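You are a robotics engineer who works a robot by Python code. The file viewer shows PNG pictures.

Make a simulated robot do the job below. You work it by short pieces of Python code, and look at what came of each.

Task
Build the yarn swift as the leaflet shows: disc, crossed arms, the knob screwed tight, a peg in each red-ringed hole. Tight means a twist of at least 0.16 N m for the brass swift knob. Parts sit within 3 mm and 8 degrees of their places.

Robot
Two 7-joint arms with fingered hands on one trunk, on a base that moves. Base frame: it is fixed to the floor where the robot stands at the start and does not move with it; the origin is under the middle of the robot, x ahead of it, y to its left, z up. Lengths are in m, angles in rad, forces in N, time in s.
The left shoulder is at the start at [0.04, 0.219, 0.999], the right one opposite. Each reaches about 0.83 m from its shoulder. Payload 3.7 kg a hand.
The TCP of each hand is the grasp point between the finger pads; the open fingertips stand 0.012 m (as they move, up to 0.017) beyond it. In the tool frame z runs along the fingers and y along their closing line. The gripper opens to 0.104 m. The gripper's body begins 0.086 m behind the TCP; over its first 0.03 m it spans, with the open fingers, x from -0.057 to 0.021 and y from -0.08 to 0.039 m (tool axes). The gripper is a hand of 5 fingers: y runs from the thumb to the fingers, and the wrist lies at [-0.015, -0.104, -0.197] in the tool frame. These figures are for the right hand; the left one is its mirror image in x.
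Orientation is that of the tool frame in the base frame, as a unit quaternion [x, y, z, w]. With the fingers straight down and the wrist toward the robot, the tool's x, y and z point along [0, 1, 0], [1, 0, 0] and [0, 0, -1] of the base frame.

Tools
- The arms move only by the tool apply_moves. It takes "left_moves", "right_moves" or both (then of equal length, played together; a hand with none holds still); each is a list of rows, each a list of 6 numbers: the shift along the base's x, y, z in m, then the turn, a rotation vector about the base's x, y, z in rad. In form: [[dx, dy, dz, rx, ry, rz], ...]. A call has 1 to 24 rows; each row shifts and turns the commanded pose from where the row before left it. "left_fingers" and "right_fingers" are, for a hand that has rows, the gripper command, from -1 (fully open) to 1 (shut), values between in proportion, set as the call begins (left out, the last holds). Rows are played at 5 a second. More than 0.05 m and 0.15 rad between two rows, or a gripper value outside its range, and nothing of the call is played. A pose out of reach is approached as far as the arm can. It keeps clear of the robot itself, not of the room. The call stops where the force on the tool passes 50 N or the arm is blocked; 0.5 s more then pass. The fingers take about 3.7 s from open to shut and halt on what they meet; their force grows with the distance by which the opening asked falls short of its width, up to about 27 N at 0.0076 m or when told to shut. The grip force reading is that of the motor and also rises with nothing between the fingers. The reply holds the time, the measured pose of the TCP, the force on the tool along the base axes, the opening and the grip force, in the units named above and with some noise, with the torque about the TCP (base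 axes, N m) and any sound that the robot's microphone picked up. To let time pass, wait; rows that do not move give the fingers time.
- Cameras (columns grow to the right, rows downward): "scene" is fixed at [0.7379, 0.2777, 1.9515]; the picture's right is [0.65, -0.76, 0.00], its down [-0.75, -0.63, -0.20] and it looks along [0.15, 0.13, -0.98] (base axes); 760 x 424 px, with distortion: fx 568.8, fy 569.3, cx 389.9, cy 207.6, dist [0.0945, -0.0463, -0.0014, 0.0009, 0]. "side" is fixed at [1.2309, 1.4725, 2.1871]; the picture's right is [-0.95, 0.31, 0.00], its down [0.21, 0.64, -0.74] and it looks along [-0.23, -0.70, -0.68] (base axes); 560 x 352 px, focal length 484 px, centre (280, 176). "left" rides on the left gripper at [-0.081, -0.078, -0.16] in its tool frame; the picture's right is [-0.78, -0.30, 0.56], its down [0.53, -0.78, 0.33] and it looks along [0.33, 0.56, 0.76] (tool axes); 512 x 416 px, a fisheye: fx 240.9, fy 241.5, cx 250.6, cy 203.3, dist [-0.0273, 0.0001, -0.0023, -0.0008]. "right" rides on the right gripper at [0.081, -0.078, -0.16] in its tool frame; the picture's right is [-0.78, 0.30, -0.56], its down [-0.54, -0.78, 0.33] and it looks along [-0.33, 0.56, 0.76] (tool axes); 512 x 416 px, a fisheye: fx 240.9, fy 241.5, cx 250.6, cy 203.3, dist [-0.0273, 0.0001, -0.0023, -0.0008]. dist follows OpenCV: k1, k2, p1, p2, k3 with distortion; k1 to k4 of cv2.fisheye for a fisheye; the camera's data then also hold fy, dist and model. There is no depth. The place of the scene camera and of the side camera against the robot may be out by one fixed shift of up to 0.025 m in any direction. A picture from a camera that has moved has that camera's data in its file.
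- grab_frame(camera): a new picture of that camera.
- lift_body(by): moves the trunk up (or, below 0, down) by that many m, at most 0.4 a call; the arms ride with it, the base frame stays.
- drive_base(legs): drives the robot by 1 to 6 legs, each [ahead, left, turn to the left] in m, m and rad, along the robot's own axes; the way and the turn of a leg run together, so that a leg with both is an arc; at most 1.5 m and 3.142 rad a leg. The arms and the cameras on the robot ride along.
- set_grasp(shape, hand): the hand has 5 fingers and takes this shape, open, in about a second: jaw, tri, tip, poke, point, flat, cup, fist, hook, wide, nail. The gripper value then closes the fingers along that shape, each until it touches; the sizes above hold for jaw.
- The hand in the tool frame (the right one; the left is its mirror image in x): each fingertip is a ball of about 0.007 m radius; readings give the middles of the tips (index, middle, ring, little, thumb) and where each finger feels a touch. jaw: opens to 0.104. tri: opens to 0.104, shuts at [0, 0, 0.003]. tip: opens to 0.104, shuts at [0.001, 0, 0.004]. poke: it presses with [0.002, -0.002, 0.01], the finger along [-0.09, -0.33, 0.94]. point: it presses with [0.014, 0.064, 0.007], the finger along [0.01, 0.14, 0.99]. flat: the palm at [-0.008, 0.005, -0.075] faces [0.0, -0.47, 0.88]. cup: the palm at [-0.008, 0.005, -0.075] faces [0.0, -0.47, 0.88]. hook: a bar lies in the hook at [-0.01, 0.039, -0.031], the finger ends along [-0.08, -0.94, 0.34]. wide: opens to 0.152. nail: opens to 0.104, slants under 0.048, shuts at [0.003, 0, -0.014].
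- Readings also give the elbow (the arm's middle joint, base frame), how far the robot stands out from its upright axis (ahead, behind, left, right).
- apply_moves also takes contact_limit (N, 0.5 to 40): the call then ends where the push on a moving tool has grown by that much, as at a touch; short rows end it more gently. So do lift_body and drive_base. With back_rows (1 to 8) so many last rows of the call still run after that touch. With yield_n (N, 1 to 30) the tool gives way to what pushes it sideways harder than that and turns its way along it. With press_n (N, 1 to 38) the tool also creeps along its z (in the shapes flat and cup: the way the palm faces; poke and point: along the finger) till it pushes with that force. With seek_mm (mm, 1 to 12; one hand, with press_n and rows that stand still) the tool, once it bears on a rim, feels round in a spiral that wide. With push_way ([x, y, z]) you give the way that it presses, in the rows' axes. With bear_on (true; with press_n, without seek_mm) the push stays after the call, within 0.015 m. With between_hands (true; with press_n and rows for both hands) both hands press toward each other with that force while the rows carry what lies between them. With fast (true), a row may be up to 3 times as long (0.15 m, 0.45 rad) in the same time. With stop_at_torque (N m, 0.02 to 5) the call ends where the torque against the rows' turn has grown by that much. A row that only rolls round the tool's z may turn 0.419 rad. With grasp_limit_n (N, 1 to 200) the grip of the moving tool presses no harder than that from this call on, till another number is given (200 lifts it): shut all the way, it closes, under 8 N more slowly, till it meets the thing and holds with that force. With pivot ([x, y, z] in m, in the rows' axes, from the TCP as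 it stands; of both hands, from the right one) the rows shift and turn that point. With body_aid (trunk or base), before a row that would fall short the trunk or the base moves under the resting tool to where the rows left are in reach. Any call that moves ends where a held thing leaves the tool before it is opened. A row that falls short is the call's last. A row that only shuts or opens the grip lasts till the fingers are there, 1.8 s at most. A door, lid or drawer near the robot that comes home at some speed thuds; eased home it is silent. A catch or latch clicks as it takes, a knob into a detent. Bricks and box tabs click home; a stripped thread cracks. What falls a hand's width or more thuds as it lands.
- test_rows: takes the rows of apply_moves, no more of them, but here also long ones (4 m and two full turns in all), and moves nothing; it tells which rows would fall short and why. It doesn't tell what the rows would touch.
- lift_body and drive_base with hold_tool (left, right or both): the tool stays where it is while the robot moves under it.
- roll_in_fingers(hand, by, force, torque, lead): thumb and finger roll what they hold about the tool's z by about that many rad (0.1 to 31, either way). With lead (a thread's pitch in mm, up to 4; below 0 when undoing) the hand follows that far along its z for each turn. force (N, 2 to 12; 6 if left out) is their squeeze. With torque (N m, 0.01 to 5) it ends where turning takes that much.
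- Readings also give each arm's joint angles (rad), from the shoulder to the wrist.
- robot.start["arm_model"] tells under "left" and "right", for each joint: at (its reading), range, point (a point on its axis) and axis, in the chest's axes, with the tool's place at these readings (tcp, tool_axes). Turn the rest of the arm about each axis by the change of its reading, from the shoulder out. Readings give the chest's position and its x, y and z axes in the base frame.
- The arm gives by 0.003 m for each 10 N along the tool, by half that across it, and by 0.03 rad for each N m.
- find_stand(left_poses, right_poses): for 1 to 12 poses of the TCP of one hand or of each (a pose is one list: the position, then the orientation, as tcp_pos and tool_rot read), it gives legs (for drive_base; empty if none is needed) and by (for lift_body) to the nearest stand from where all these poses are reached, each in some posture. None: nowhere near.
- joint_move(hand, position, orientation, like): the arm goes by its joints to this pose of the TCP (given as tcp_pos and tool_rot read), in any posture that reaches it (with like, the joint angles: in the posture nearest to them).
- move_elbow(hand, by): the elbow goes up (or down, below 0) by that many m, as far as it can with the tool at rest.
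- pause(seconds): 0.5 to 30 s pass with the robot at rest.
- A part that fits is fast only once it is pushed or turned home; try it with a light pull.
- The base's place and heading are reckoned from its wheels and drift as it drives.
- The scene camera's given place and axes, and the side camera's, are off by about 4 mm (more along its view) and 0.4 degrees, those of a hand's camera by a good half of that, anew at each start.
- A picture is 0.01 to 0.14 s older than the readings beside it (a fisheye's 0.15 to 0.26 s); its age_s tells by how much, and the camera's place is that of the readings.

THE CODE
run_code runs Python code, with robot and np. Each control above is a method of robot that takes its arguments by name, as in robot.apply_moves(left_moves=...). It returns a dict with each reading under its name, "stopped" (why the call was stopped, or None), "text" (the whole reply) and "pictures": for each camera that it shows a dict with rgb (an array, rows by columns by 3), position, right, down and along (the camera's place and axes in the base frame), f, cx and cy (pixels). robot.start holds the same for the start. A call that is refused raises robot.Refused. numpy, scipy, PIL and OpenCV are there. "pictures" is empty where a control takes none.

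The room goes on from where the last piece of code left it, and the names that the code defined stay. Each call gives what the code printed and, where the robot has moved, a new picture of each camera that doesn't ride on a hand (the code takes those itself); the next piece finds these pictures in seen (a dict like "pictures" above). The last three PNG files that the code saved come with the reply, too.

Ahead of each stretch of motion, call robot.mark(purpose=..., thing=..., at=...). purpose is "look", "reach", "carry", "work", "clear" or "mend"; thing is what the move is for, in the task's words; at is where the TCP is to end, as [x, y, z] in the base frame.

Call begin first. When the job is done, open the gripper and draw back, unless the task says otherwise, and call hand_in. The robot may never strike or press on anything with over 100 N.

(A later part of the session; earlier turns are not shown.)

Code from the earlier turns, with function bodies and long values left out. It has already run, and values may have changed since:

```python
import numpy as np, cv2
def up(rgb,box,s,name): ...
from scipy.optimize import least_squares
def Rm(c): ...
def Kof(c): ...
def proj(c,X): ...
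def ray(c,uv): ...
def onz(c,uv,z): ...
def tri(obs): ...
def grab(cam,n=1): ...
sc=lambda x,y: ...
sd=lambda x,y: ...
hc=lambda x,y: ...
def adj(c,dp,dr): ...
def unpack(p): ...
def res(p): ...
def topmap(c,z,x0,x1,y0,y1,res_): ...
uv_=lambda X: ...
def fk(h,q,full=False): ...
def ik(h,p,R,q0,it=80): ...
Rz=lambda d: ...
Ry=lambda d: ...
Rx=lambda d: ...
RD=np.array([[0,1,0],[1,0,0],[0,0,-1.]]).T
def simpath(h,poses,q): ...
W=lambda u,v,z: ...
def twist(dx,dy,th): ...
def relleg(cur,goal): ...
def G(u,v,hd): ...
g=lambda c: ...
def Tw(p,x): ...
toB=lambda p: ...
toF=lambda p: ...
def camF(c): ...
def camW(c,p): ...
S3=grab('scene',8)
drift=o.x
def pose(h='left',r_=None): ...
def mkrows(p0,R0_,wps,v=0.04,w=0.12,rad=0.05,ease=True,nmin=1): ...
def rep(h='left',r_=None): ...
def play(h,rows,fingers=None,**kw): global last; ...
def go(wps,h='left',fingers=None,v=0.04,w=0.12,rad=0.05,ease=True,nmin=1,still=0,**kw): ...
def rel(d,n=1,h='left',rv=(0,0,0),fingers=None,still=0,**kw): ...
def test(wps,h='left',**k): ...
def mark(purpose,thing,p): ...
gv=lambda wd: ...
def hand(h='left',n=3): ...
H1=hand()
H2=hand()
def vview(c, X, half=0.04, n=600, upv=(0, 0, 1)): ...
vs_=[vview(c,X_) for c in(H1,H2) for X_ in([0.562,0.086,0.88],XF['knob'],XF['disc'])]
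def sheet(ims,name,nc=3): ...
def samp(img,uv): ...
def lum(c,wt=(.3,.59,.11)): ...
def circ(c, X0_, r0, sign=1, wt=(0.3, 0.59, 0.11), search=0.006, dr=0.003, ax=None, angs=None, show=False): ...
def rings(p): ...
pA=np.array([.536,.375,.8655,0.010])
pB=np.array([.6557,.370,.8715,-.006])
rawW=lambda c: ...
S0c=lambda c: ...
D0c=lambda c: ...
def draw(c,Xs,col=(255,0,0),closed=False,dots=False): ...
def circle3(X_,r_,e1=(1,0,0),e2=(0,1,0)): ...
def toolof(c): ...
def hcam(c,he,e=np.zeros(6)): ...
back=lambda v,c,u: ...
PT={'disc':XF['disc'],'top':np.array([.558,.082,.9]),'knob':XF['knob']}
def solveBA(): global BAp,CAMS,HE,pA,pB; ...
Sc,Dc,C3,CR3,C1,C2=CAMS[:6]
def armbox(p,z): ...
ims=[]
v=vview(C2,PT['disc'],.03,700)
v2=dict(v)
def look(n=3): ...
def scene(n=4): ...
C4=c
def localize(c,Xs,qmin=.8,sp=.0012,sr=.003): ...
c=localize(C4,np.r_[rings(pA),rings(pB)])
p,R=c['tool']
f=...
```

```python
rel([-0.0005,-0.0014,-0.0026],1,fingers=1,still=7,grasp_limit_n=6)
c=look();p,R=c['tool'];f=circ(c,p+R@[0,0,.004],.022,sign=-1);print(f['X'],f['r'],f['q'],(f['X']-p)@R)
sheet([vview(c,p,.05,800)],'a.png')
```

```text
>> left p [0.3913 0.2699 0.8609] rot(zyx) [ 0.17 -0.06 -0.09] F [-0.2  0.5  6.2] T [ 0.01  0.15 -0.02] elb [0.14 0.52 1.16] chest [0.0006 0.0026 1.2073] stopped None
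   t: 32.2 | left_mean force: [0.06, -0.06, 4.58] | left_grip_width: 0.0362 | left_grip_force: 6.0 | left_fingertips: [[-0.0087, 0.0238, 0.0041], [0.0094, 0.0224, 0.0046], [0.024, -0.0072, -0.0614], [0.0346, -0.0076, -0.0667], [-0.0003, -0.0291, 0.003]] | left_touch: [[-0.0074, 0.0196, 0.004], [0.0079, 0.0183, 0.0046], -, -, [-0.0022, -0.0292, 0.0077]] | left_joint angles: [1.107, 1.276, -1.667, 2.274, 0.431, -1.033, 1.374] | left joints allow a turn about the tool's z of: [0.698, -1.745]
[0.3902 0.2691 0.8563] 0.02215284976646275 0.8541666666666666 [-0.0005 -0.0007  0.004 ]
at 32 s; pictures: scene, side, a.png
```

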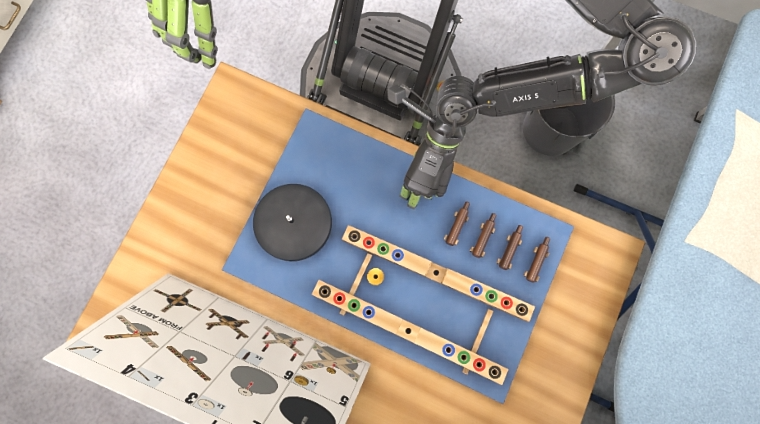

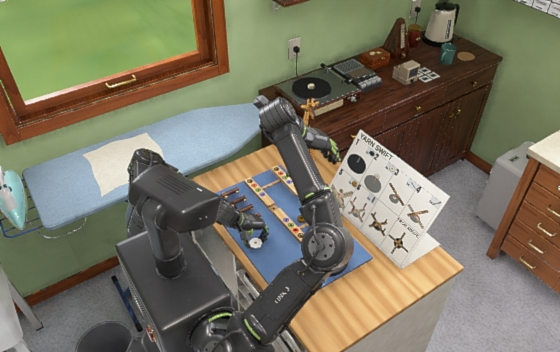

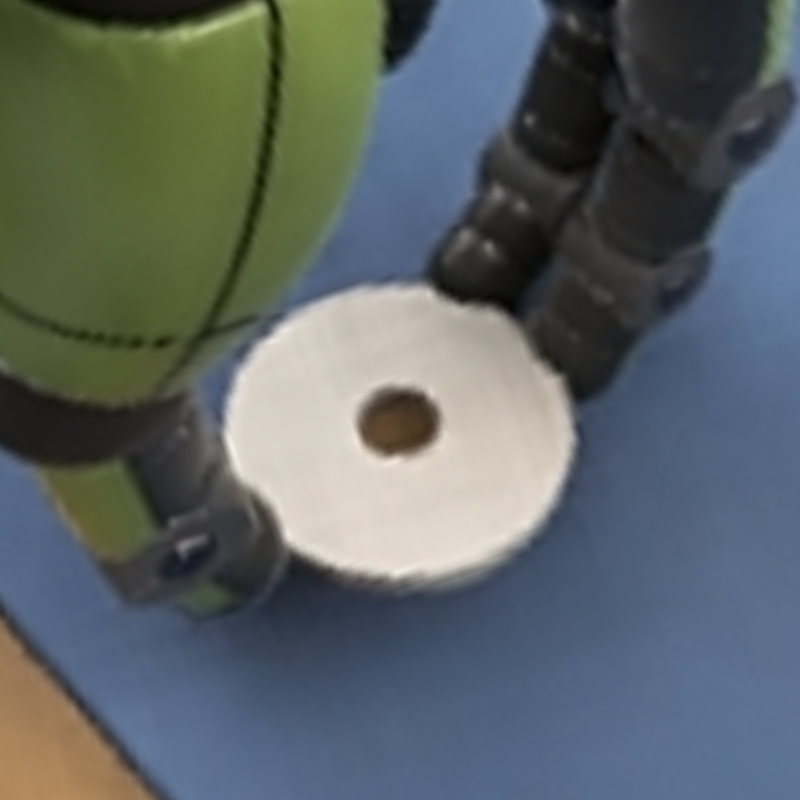

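```python
C5=c;c=localize(C5,np.r_[rings(pA),rings(pB)]);print(c['tool'][0])
SP=np.array([.5598,.0818])
mark('carry','disc',[*SP,0.885])
rel([0,0,0.018],3)
c=look();C6=c;p,R=c['tool'];f=circ(c,p+R@[0,0,.004],.022,sign=-1);print(f['X'],f['r'],f['q'],(f['X']-p)@R)
sheet([vview(c,p,.05,800)],'a.png')
```

```text
loc n 5 e [-0.0005 -0.0004 -0.0003  0.0002 -0.0009 -0.001 ] rms 0.052723012979173395
[0.3904 0.2692 0.86  ]
>> left p [0.3893 0.2694 0.8748] rot(zyx) [ 0.16 -0.09  0.06] F [ 0.5 -0.1  0.5] T [-0.01 -0.02 -0.01] elb [0.14 0.52 1.16] chest [0.001  0.0028 1.2073] stopped None
   t: 33.2 | left_grip_width: 0.0362 | left_grip_force: 6.0 | left_fingertips: [[-0.0087, 0.0238, 0.0041], [0.0094, 0.0224, 0.0046], [0.0246, -0.0053, -0.0648], [0.0369, -0.0049, -0.071], [-0.0003, -0.0291, 0.003]] | left_touch: [[-0.0085, 0.0187, 0.004], [0.0067, 0.0182, 0.0033], -, -, [-0.0006, -0.0231, 0.003]] | left_joint angles: [1.133, 1.295, -1.644, 2.307, 0.476, -1.063, 1.349] | left joints allow a turn about the tool's z of: [0.698, -1.745]
[0.3889 0.2688 0.8706] 0.02214850543787626 0.8125 [-0.0009 -0.0007  0.004 ]
at 33 s; pictures: scene, side, a.png
```

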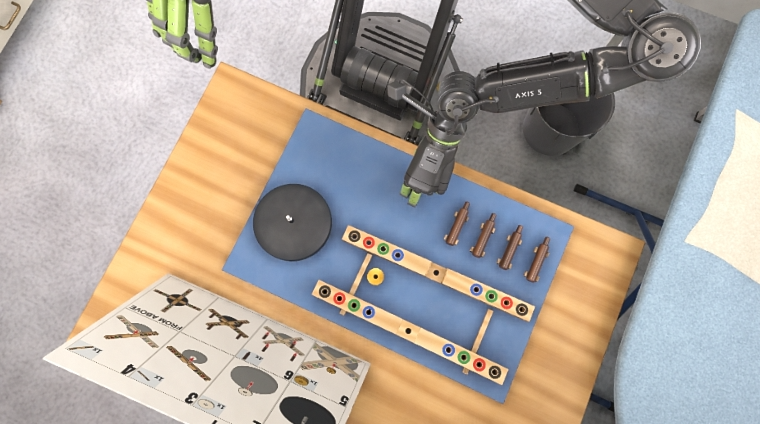

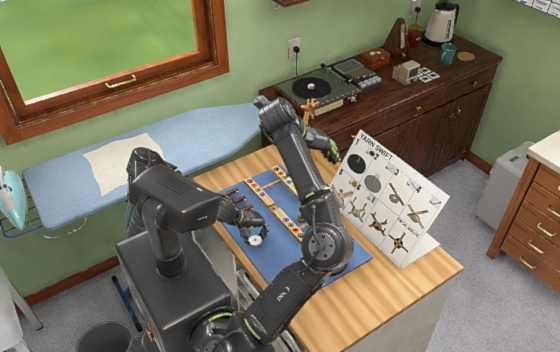

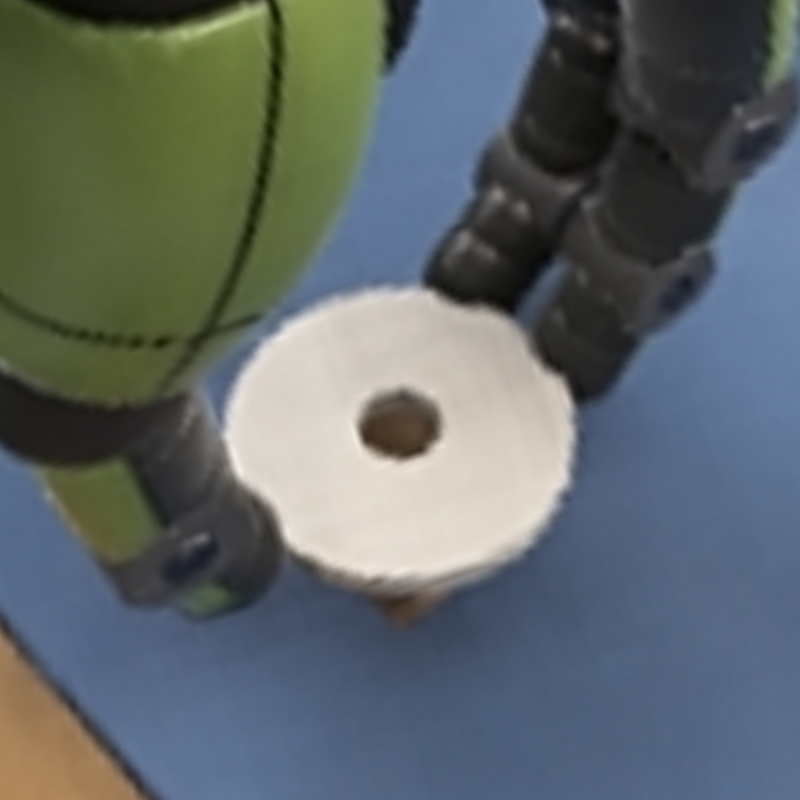

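```python
go([([0.39,0.27,0.94],RD),([*SP,0.955],Rz(-15)@RD)],v=0.035)
H3=hand();C7=hcam(H3,HE);up(H3['rgb'],(0,0,512,416),2.5,'a.png')
c=localize(C7,np.r_[rings(pA),rings(pB)]);C7=c
v=vview(c,[*SP,.895],.035,900)
for z,r_ in[(.9065,.004),(.891,.005),(.868,.005)]:draw(v,circle3([*SP,z],r_))
v2=vview(c,[*SP,.865],.09,900)
for z,r_ in[(.865,.075),(.846,.075)]:draw(v2,circle3([*SP,z],r_))
sheet([v,v2],'b.png')
```

```text
>> left p [0.5607 0.0801 0.9549] rot(zyx) [-14.88   0.41  -0.06] F [-0.1 -0.5  0.2] T [ 0.03  0.01 -0.01] elb [0.31 0.37 1.16] chest [0.0012 0.0028 1.2087] stopped None
   t: 35.9 | left_grip_width: 0.0362 | left_grip_force: 5.7 | left_fingertips: [[-0.0087, 0.0238, 0.0041], [0.0094, 0.0224, 0.0046], [0.0246, -0.0034, -0.066], [0.0369, -0.0049, -0.071], [-0.0003, -0.0291, 0.003]] | left_touch: [[-0.0077, 0.019, 0.0037], [0.0068, 0.0182, 0.0053], -, -, [-0.0007, -0.0235, 0.0024]] | left_joint angles: [1.405, 0.574, -1.518, 1.681, 0.913, -1.145, 0.967] | left joints allow a turn about the tool's z of: [2.094, -2.269]
loc n 8 e [-0.0006  0.0001  0.     -0.0002  0.0004  0.0042] rms 0.056713574192808994
at 36 s; pictures: scene, side, a.png, b.png
```

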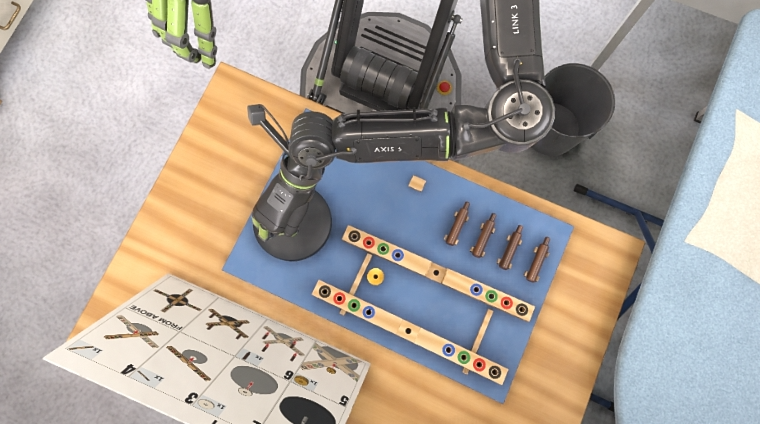

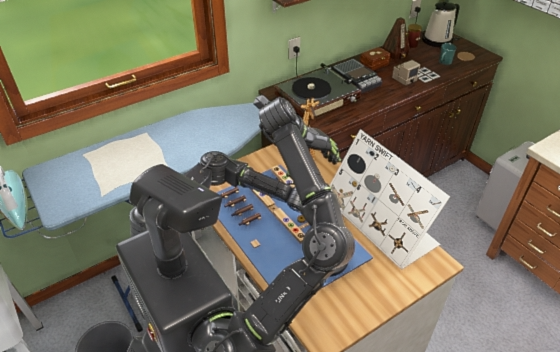

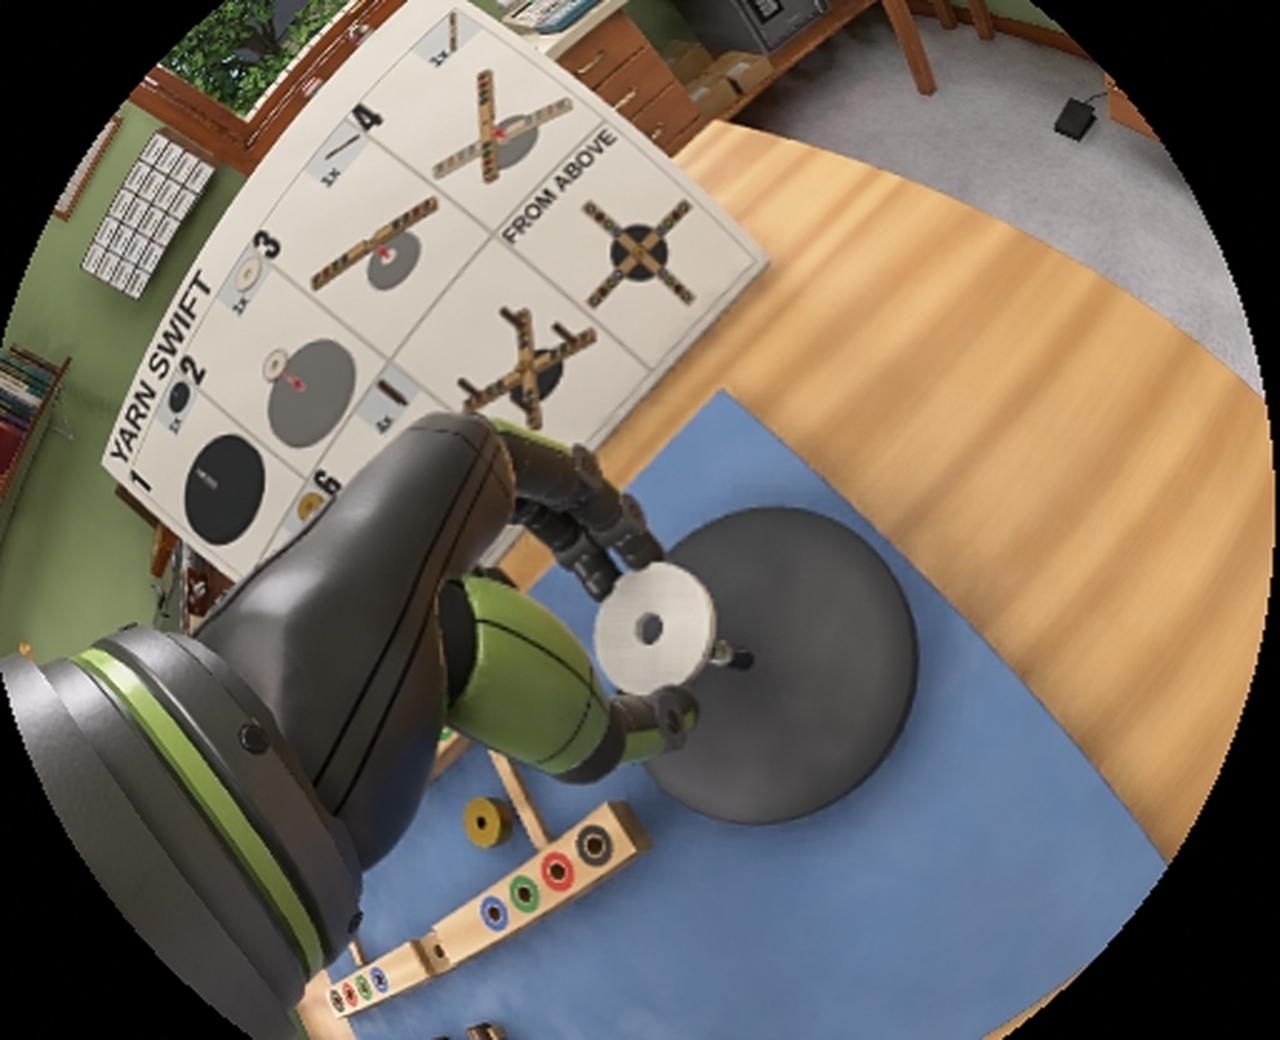

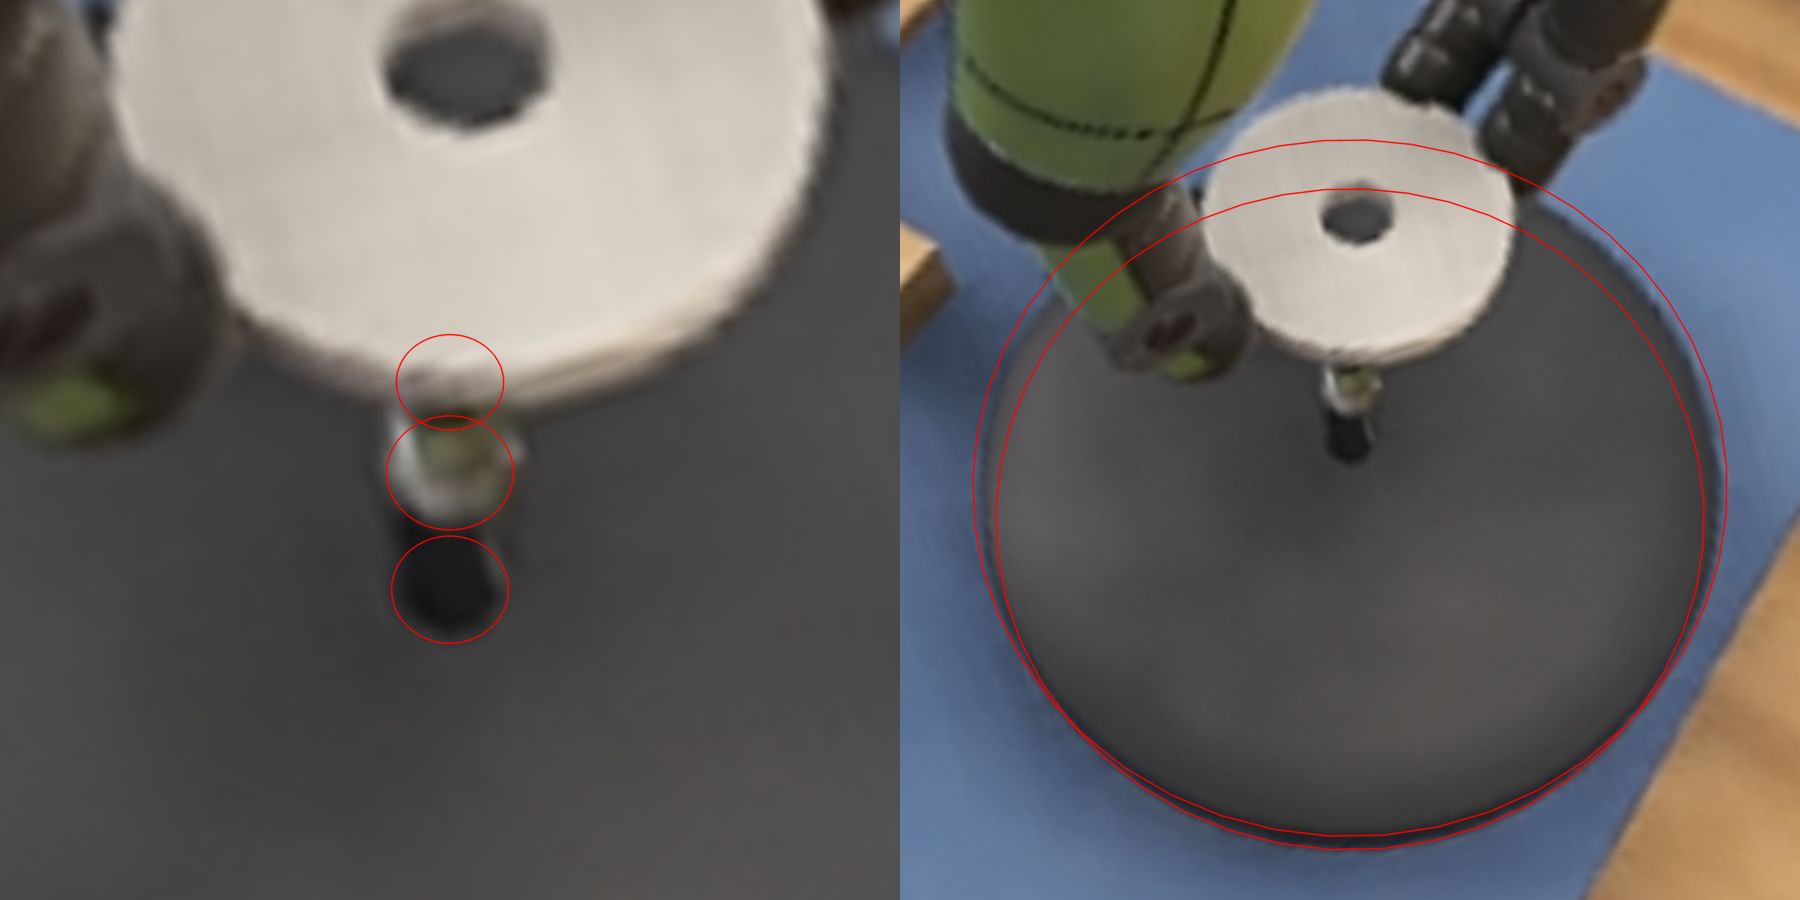

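```python
c=C7;p,R=c['tool'];print(p)
for dz in(.001,.003,.005):
    f=circ(c,p+R@[0,0,dz],.022,sign=-1);g_=circ(c,f['X'],.0052,sign=1,search=.002,dr=.002);print(dz,f['X'],f['r'],g_['X'],g_['r'])
LQ=[toF(Tw(drift,np.array(x))) for x in([0.5065,0.2175,1.1034],[0.3844,0.6201,1.101],[0.6531,0.2631,0.845])]
def planemap(c,o_,ex,ey,nx,ny):
    a,b=np.meshgrid(np.linspace(0,1,nx),np.linspace(0,1,ny));uv=proj(c,o_+a.reshape(-1,1)*ex+b.reshape(-1,1)*ey).reshape(ny,nx,2).astype(np.float32)
    return cv2.remap(c['rgb'],uv[...,0],uv[...,1],cv2.INTER_CUBIC)
sb=dict(Sc);sb['rgb']=S3['rgb']
sheet([planemap(cc,LQ[0],LQ[1]-LQ[0],LQ[2]-LQ[0],1260,900) for cc in(C7,sb)],'a.png',1)
```

```text
[0.5609 0.0812 0.9547]
0.001 [0.5582 0.0794 0.9537] 0.021781069608942976 [0.5583 0.0795 0.9537] 0.005008958419134418
0.003 [0.5594 0.0801 0.9517] 0.02205097109109008 [0.5594 0.0802 0.9517] 0.005068129661575136
0.005 [0.5605 0.0808 0.9497] 0.02231704588846491 [0.5605 0.0809 0.9497] 0.005125950139458956
at 36 s; pictures: a.png
```

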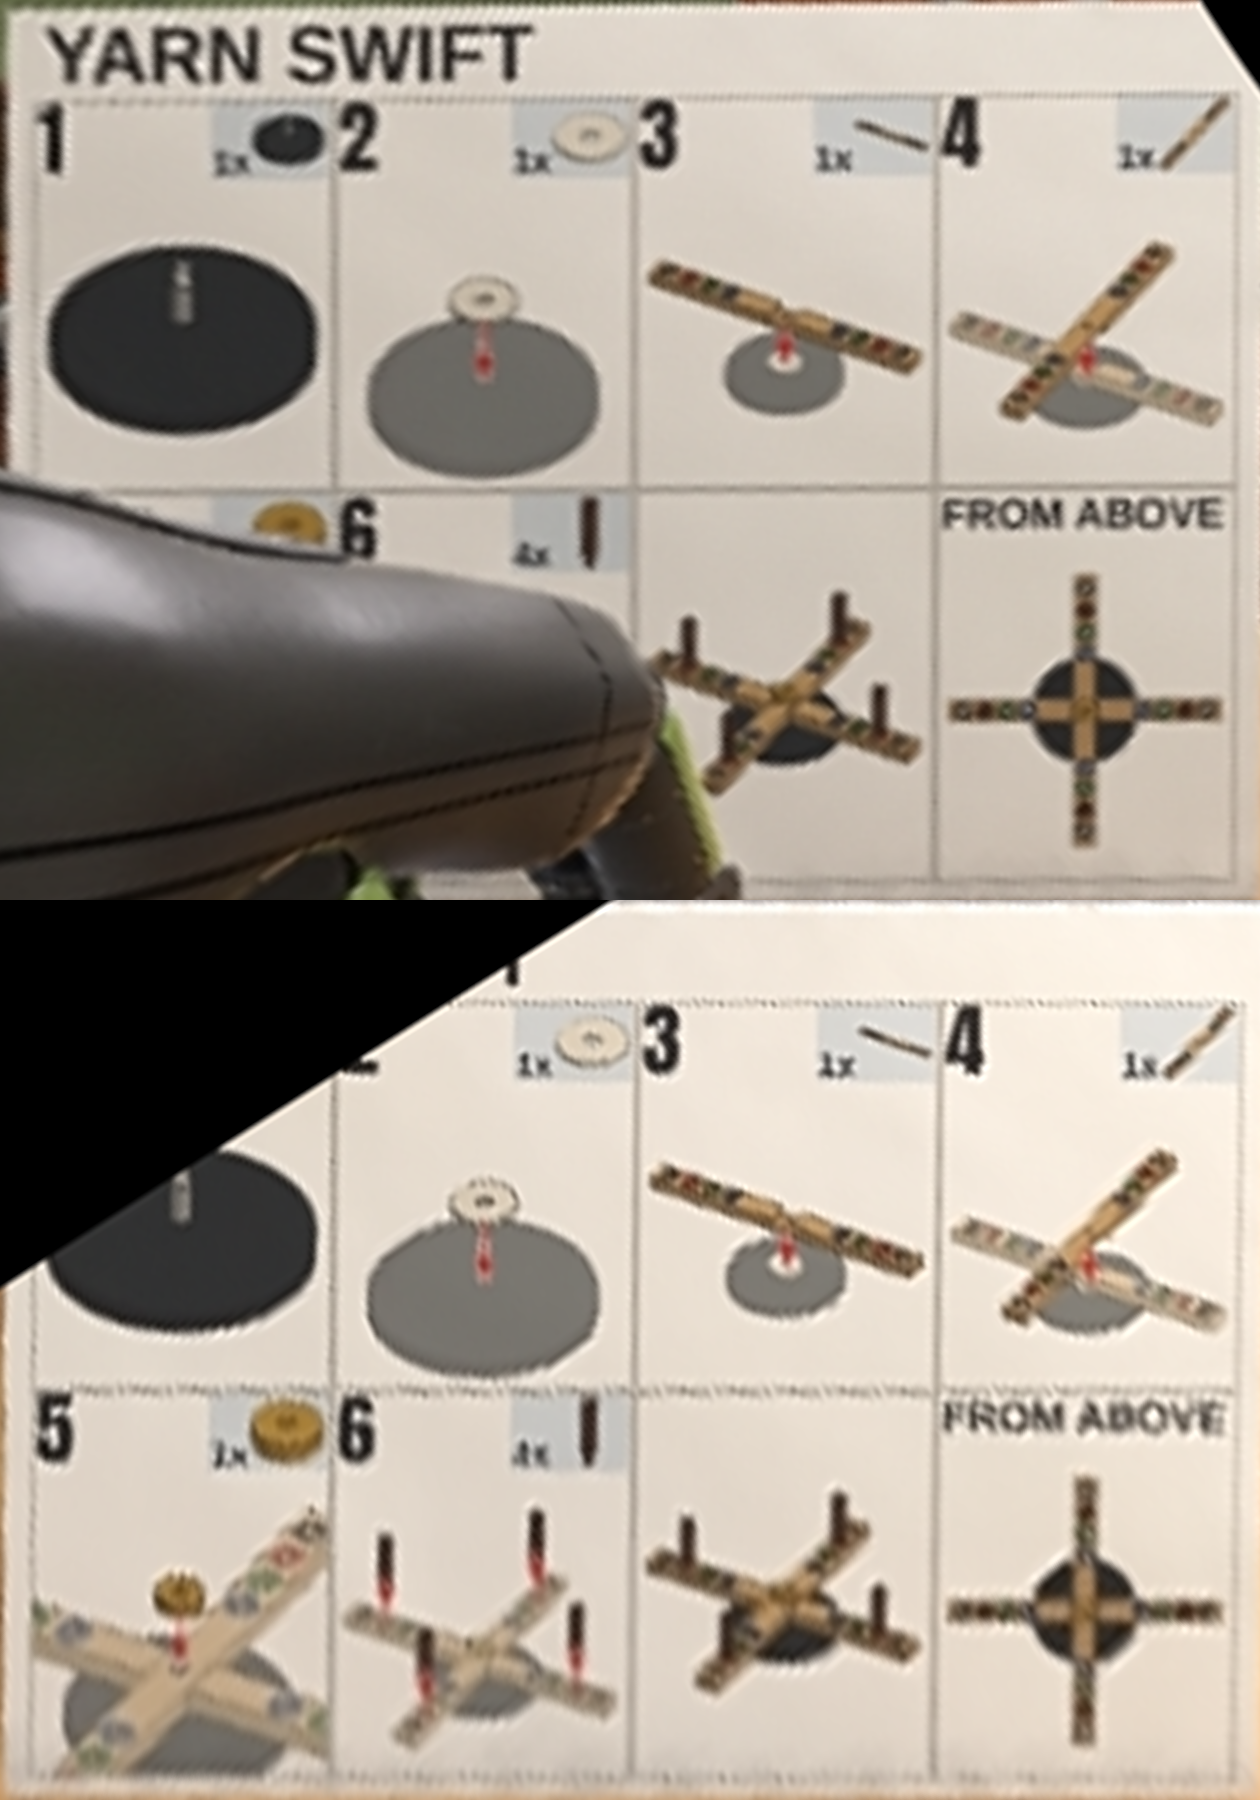

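```python
rel([0.0006,0.0018,-0.036],4)
rel([0,0,-0.012],4,contact_limit=3)
C8=localize(look(),np.r_[rings(pA),rings(pB)]);c=C8;p,R=c['tool']
f=circ(c,p+R@[0,0,.0025],.022,sign=-1);g_=circ(c,f['X'],.0052,sign=1,search=.002,dr=.002);print(p,f['X'],f['r'],g_ and g_['X'])
v=vview(c,[*SP,.903],.03,800);v2=vview(c,[*SP,.903],.03,800)
for z,r_ in[(.9065,.003),(.891,.005)]:draw(v2,circle3([*SP,z],r_))
sheet([v,v2],'a.png')
```

```text
>> left p [0.5621 0.0823 0.92  ] rot(zyx) [-14.88   0.33  -0.14] F [-0.   0.5  0.1] T [-0.04  0.01 -0.01] elb [0.31 0.37 1.15] chest [0.0013 0.0029 1.2092] stopped None
   t: 37.0 | left_grip_width: 0.0362 | left_grip_force: 6.0 | left_fingertips: [[-0.0087, 0.0238, 0.0041], [0.0094, 0.0224, 0.0046], [0.0246, -0.0034, -0.066], [0.0369, -0.0049, -0.071], [-0.0003, -0.0291, 0.003]] | left_touch: [[-0.0074, 0.019, 0.0041], [0.0072, 0.0183, 0.003], -, -, [-0.0011, -0.023, 0.0033]] | left_joint angles: [1.354, 0.569, -1.562, 1.655, 0.85, -1.079, 0.997] | left joints allow a turn about the tool's z of: [1.92, -2.269]
>> left p [0.561  0.0827 0.9091] rot(zyx) [-14.88   0.33  -0.14] F [-1.  -0.4 -0.3] T [ 0.03 -0.01 -0.02] elb [0.31 0.37 1.14] chest [0.0012 0.003  1.2092] stopped None
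   t: 38.3 | left_grip_width: 0.0362 | left_grip_force: 6.3 | left_fingertips: [[-0.0087, 0.0238, 0.0041], [0.0094, 0.0224, 0.0046], [0.0246, -0.0034, -0.066], [0.0369, -0.0049, -0.071], [-0.0003, -0.0291, 0.003]] | left_touch: [[-0.0077, 0.019, 0.0039], [0.0063, 0.0179, 0.0038], -, -, [-0.001, -0.0227, 0.0029]] | left_joint angles: [1.332, 0.565, -1.566, 1.648, 0.826, -1.065, 1.004] | left joints allow a turn about the tool's z of: [1.92, -2.269]
loc n 4 e [ 0.0002  0.0002 -0.0001 -0.0006 -0.0001  0.0001] rms 0.037319979765216886
[0.5611 0.0828 0.9087] [0.5593 0.0816 0.9062] 0.02195614701211301 [0.5595 0.0818 0.9062]
at 38 s; pictures: scene, side, a.png
```

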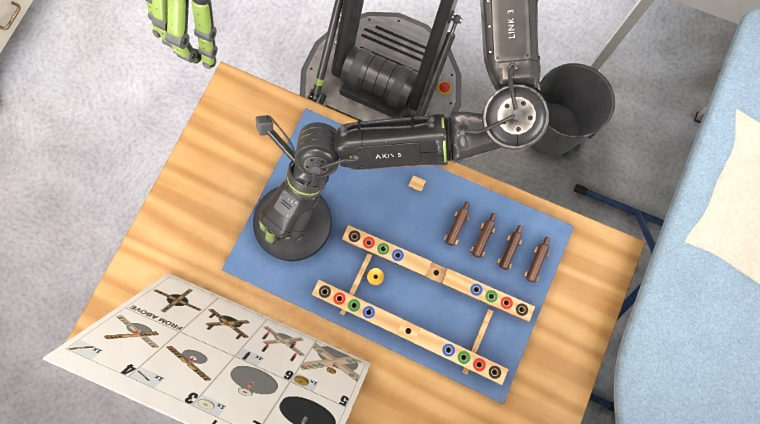

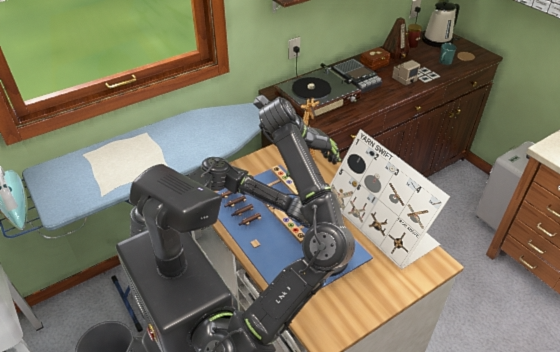

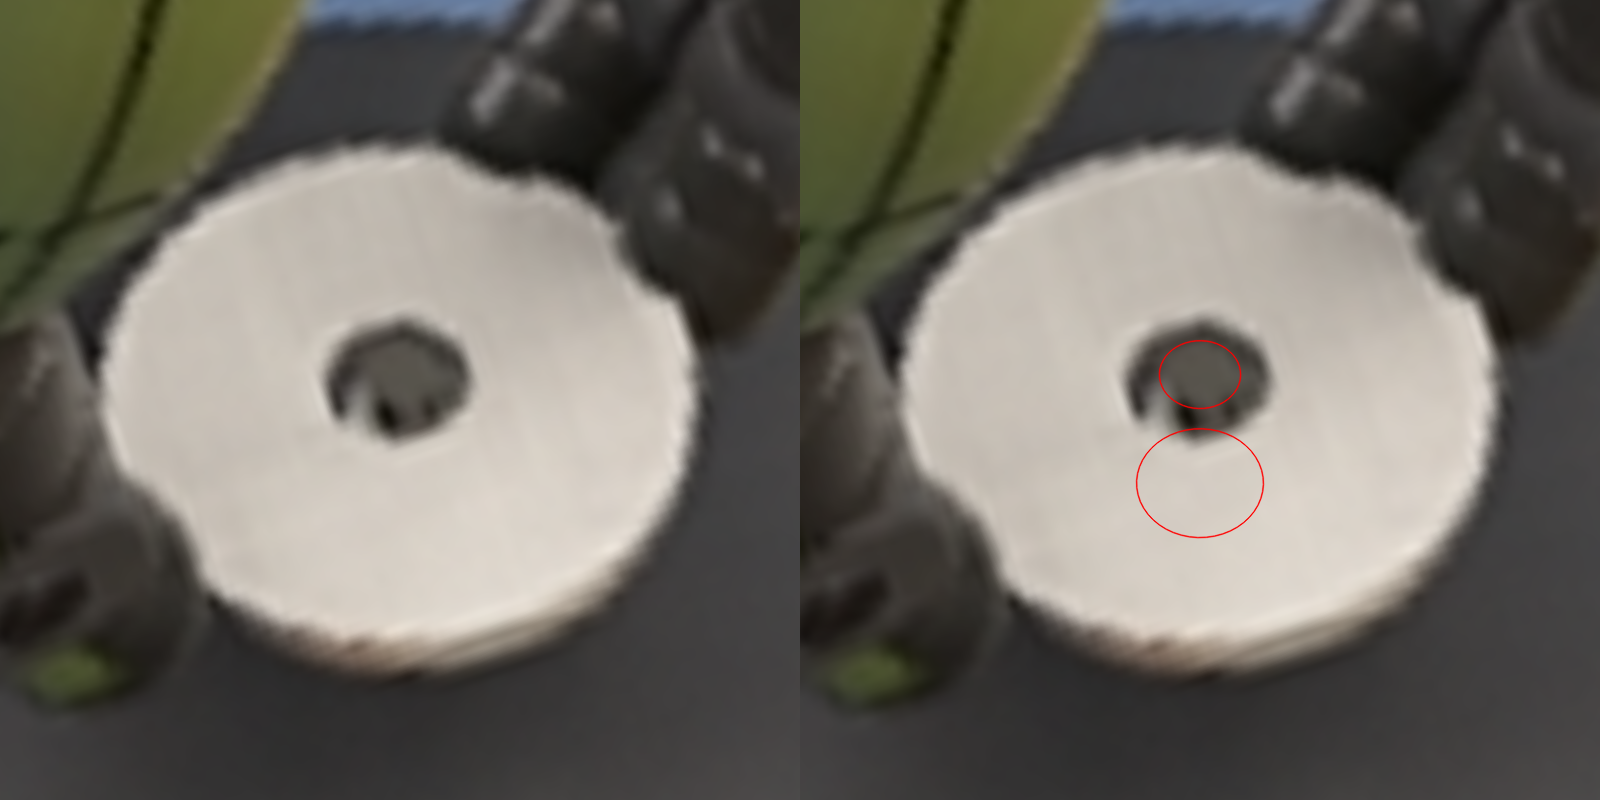

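```python
rel([0.0002,0.0,-0.022],9,contact_limit=2.5)
C9=localize(look(),np.r_[rings(pA),rings(pB)]);c=C9;p,R=c['tool']
f=circ(c,p+R@[0,0,.0025],.022,sign=-1);print(p,f['X'],f['r'])
v=vview(c,[*SP,.89],.03,800);v2=vview(c,[*SP,.89],.03,800)
for z,r_ in[(.9065,.003),(.891,.005)]:draw(v2,circle3([*SP,z],r_))
sheet([v,v2],'a.png')
```

```text
>> left p [0.561  0.0821 0.8885] rot(zyx) [-14.88   0.33  -0.14] F [-1.8  0.3 -0.7] T [ 0.02 -0.03  0.02] elb [0.31 0.37 1.13] chest [0.001  0.0028 1.2092] stopped stopped in row 9 (left hand): the force on the tool changed by as much as was asked; the commanded pose now lies on the row's line, as far along as the tool got
   t: 40.8 | left_grip_width: 0.036 | left_grip_force: 6.1 | left_fingertips: [[-0.0087, 0.0238, 0.0041], [0.0088, 0.0224, 0.0036], [0.0246, -0.0034, -0.066], [0.0369, -0.0049, -0.071], [-0.0003, -0.0291, 0.003]] | left_touch: [[-0.0083, 0.0187, 0.0038], [0.0065, 0.0172, 0.0037], -, -, [-0.0004, -0.0237, 0.0032]] | left_joint angles: [1.295, 0.555, -1.573, 1.616, 0.792, -1.031, 1.007] | left joints allow a turn about the tool's z of: [1.92, -2.094] | stopped in row 9 (left hand): the force on the tool changed by as much as was asked; the commanded pose now lies on the row's line, as far along as the tool got
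loc n 4 e [ 0.0006  0.0002  0.     -0.0004 -0.0001 -0.0008] rms 0.028245313631515362
[0.5619 0.0823 0.8888] [0.5595 0.0809 0.8863] 0.021975449683006198
at 41 s; pictures: scene, side, a.png
```

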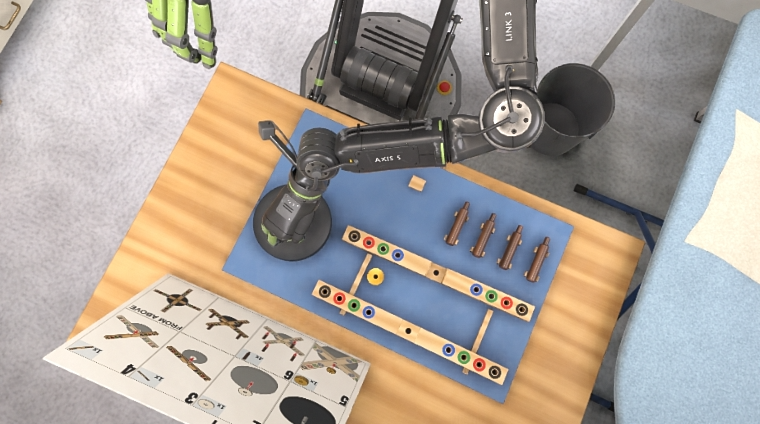

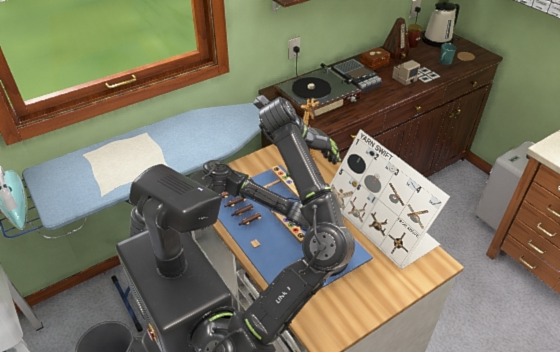

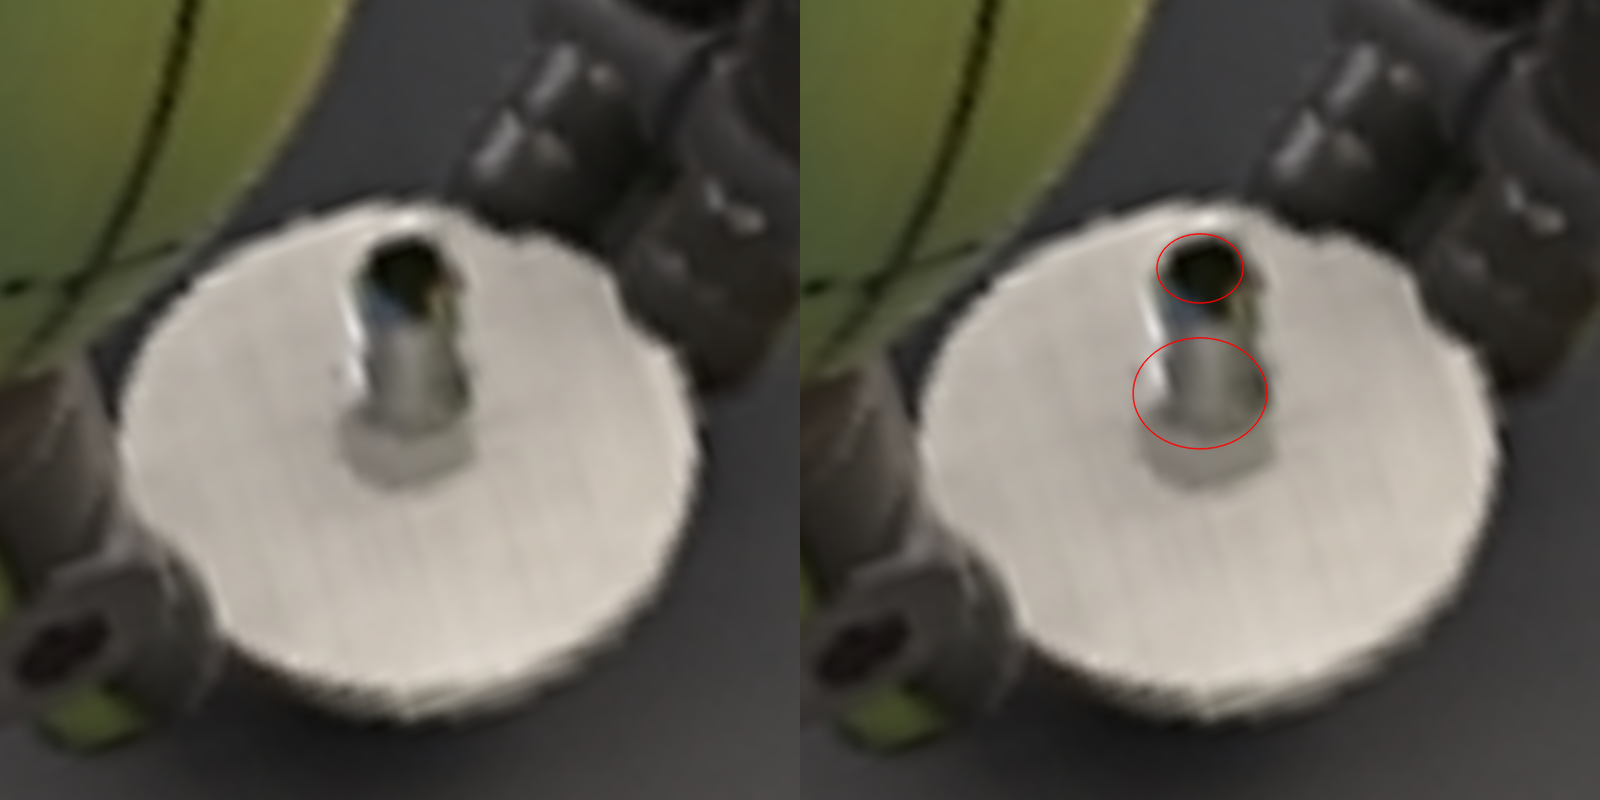

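```python
rel([-0.0005,0.0,-0.006],3,contact_limit=3.5)
mark('clear','disc',[*SP,0.93])
rel([0,0,0],1,fingers=gv(0.058),still=1)
c=localize(look(),np.r_[rings(pA),rings(pB)]);C10=c
for z in(.868,.872,.876):
    f=circ(c,[*SP,z],.022,sign=-1);print(f['X'],f['r'],f['q'])
sheet([vview(c,[*SP,.88],.04,800)],'a.png')
```

```text
>> left p [0.561  0.0812 0.8854] rot(zyx) [-14.88   0.26  -0.23] F [0.2 0.2 2.6] T [0.04 0.06 0.04] elb [0.31 0.37 1.13] chest [0.0017 0.0018 1.2081] stopped None
   t: 41.9 | left_grip_width: 0.036 | left_grip_force: 6.1 | left_fingertips: [[-0.0087, 0.0238, 0.0041], [0.0088, 0.0224, 0.0036], [0.0246, -0.0034, -0.066], [0.0369, -0.0049, -0.071], [-0.0003, -0.0291, 0.003]] | left_touch: [[-0.0077, 0.0188, 0.004], [0.0096, 0.0186, 0.0059], -, -, [-0.0023, -0.0268, 0.0049]] | left_joint angles: [1.285, 0.552, -1.574, 1.609, 0.78, -1.025, 1.011] | left joints allow a turn about the tool's z of: [1.92, -2.094]
>> left p [0.5623 0.0808 0.8835] rot(zyx) [-14.88   0.01  -0.16] F [0.9 0.1 2.4] T [-0.01 -0.09  0.  ] elb [0.31 0.37 1.13] chest [0.0026 0.0024 1.2082] stopped None
   t: 44.0 | left_mean force: [0.8, 0.1, 3.56] | left_grip_width: 0.0516 | left_grip_force: 0.0 | left_fingertips: [[-0.0088, 0.0359, 0.0042], [0.0089, 0.0331, 0.0037], [0.0251, -0.0059, -0.0627], [0.036, -0.0066, -0.0667], [0.0003, -0.0297, 0.002]] | left_touch: [[-0.0127, 0.0386, 0.0121], -, -, -, [-0.0042, -0.032, 0.0112]] | left_joint angles: [1.283, 0.552, -1.574, 1.611, 0.773, -1.023, 1.016] | left joints allow a turn about the tool's z of: [1.92, -2.094]
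loc n 4 e [ 0.0002  0.0003  0.0002 -0.0002 -0.     -0.0001] rms 0.016779996026639064
[0.5631 0.0831 0.868 ] 0.02277717908322219 0.8333333333333334
[0.561  0.0818 0.872 ] 0.022259420786632643 0.8333333333333334
[0.5589 0.0804 0.876 ] 0.021740229458397316 0.8333333333333334
at 44 s; pictures: scene, side, a.png
```

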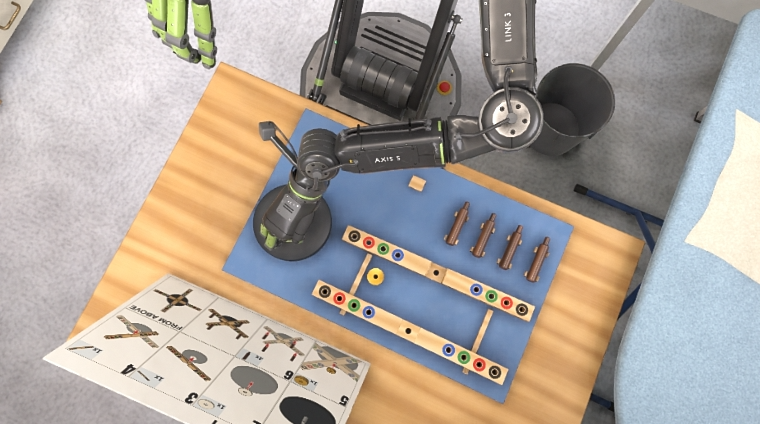

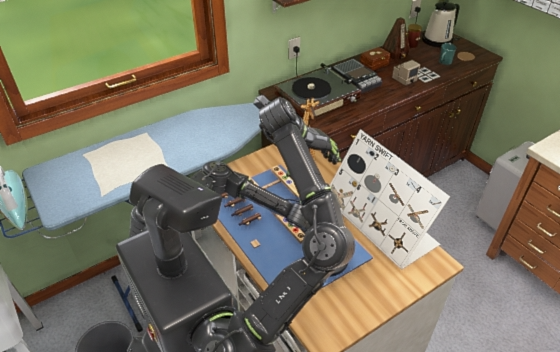

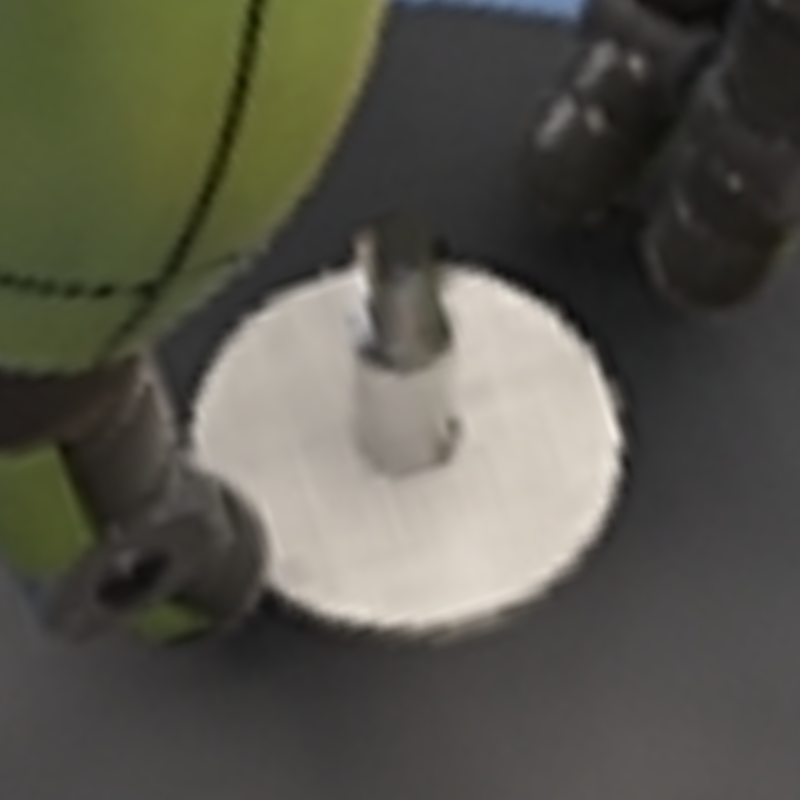

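```python
ZM=0.847
eA=np.array([-np.sin(pA[3]),np.cos(pA[3]),0]);gA=np.r_[pA[:2],0.862]+0.029*eA;RA=Rz(np.degrees(pA[3]))@RD
mark('reach','lower arm (notch up)',gA)
go([([.562,.081,.945],Rz(-15)@RD),([gA[0],gA[1],.945],RA),([gA[0],gA[1],.888],RA)],fingers=gv(0.052),v=0.04,rad=0.04)
c=localize(look(),np.r_[rings(pA),rings(pB)]);C11=c;p,R=c['tool'];print(p,gA)
up(c['rgb'],(0,0,512,416),2.5,'a.png')
s=scene();f=circ(s,[*SP,.874],.022,sign=-1);print(f['X'],f['r'],f['q'])
f=circ(s,[*SP,.866],.0745,sign=1,wt=(0,0,1));print(f['X'],f['r'],f['q'])
f=circ(sb,[*SP,.866],.0745,sign=1,wt=(0,0,1));print(f['X'],f['r'],f['q'])
```

```text
>> left p [0.5326 0.4037 0.8869] rot(zyx) [ 0.64  0.25 -0.03] F [-0.2  0.5 -0.3] T [-0.01 -0.01 -0.03] elb [0.16 0.51 1.17] chest [0.0024 0.0033 1.2084] stopped None
   t: 47.1 | left_grip_width: 0.052 | left_grip_force: 0.1 | left_fingertips: [[-0.0096, 0.0326, 0.0043], [0.0092, 0.0329, 0.0042], [0.0248, -0.0066, -0.0551], [0.0369, -0.0085, -0.0618], [0.0001, -0.0345, 0.003]] | left_joint angles: [1.218, 1.222, -1.515, 1.62, 1.056, -0.74, 0.634] | left joints allow a turn about the tool's z of: [1.745, -2.618]
loc n 8 e [ 0.0006 -0.0001 -0.0001 -0.0001 -0.0005 -0.001 ] rms 0.04096774316576482
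[0.5335 0.4042 0.8861] [0.5348 0.4024 0.862 ]
[0.5605 0.0821 0.874 ] 0.02230467149397284 1.0
[0.5611 0.0848 0.866 ] 0.07507844800962302 0.8958333333333334
[0.561  0.0848 0.866 ] 0.07508313695848184 0.9375
at 47 s; pictures: scene, side, a.png
```

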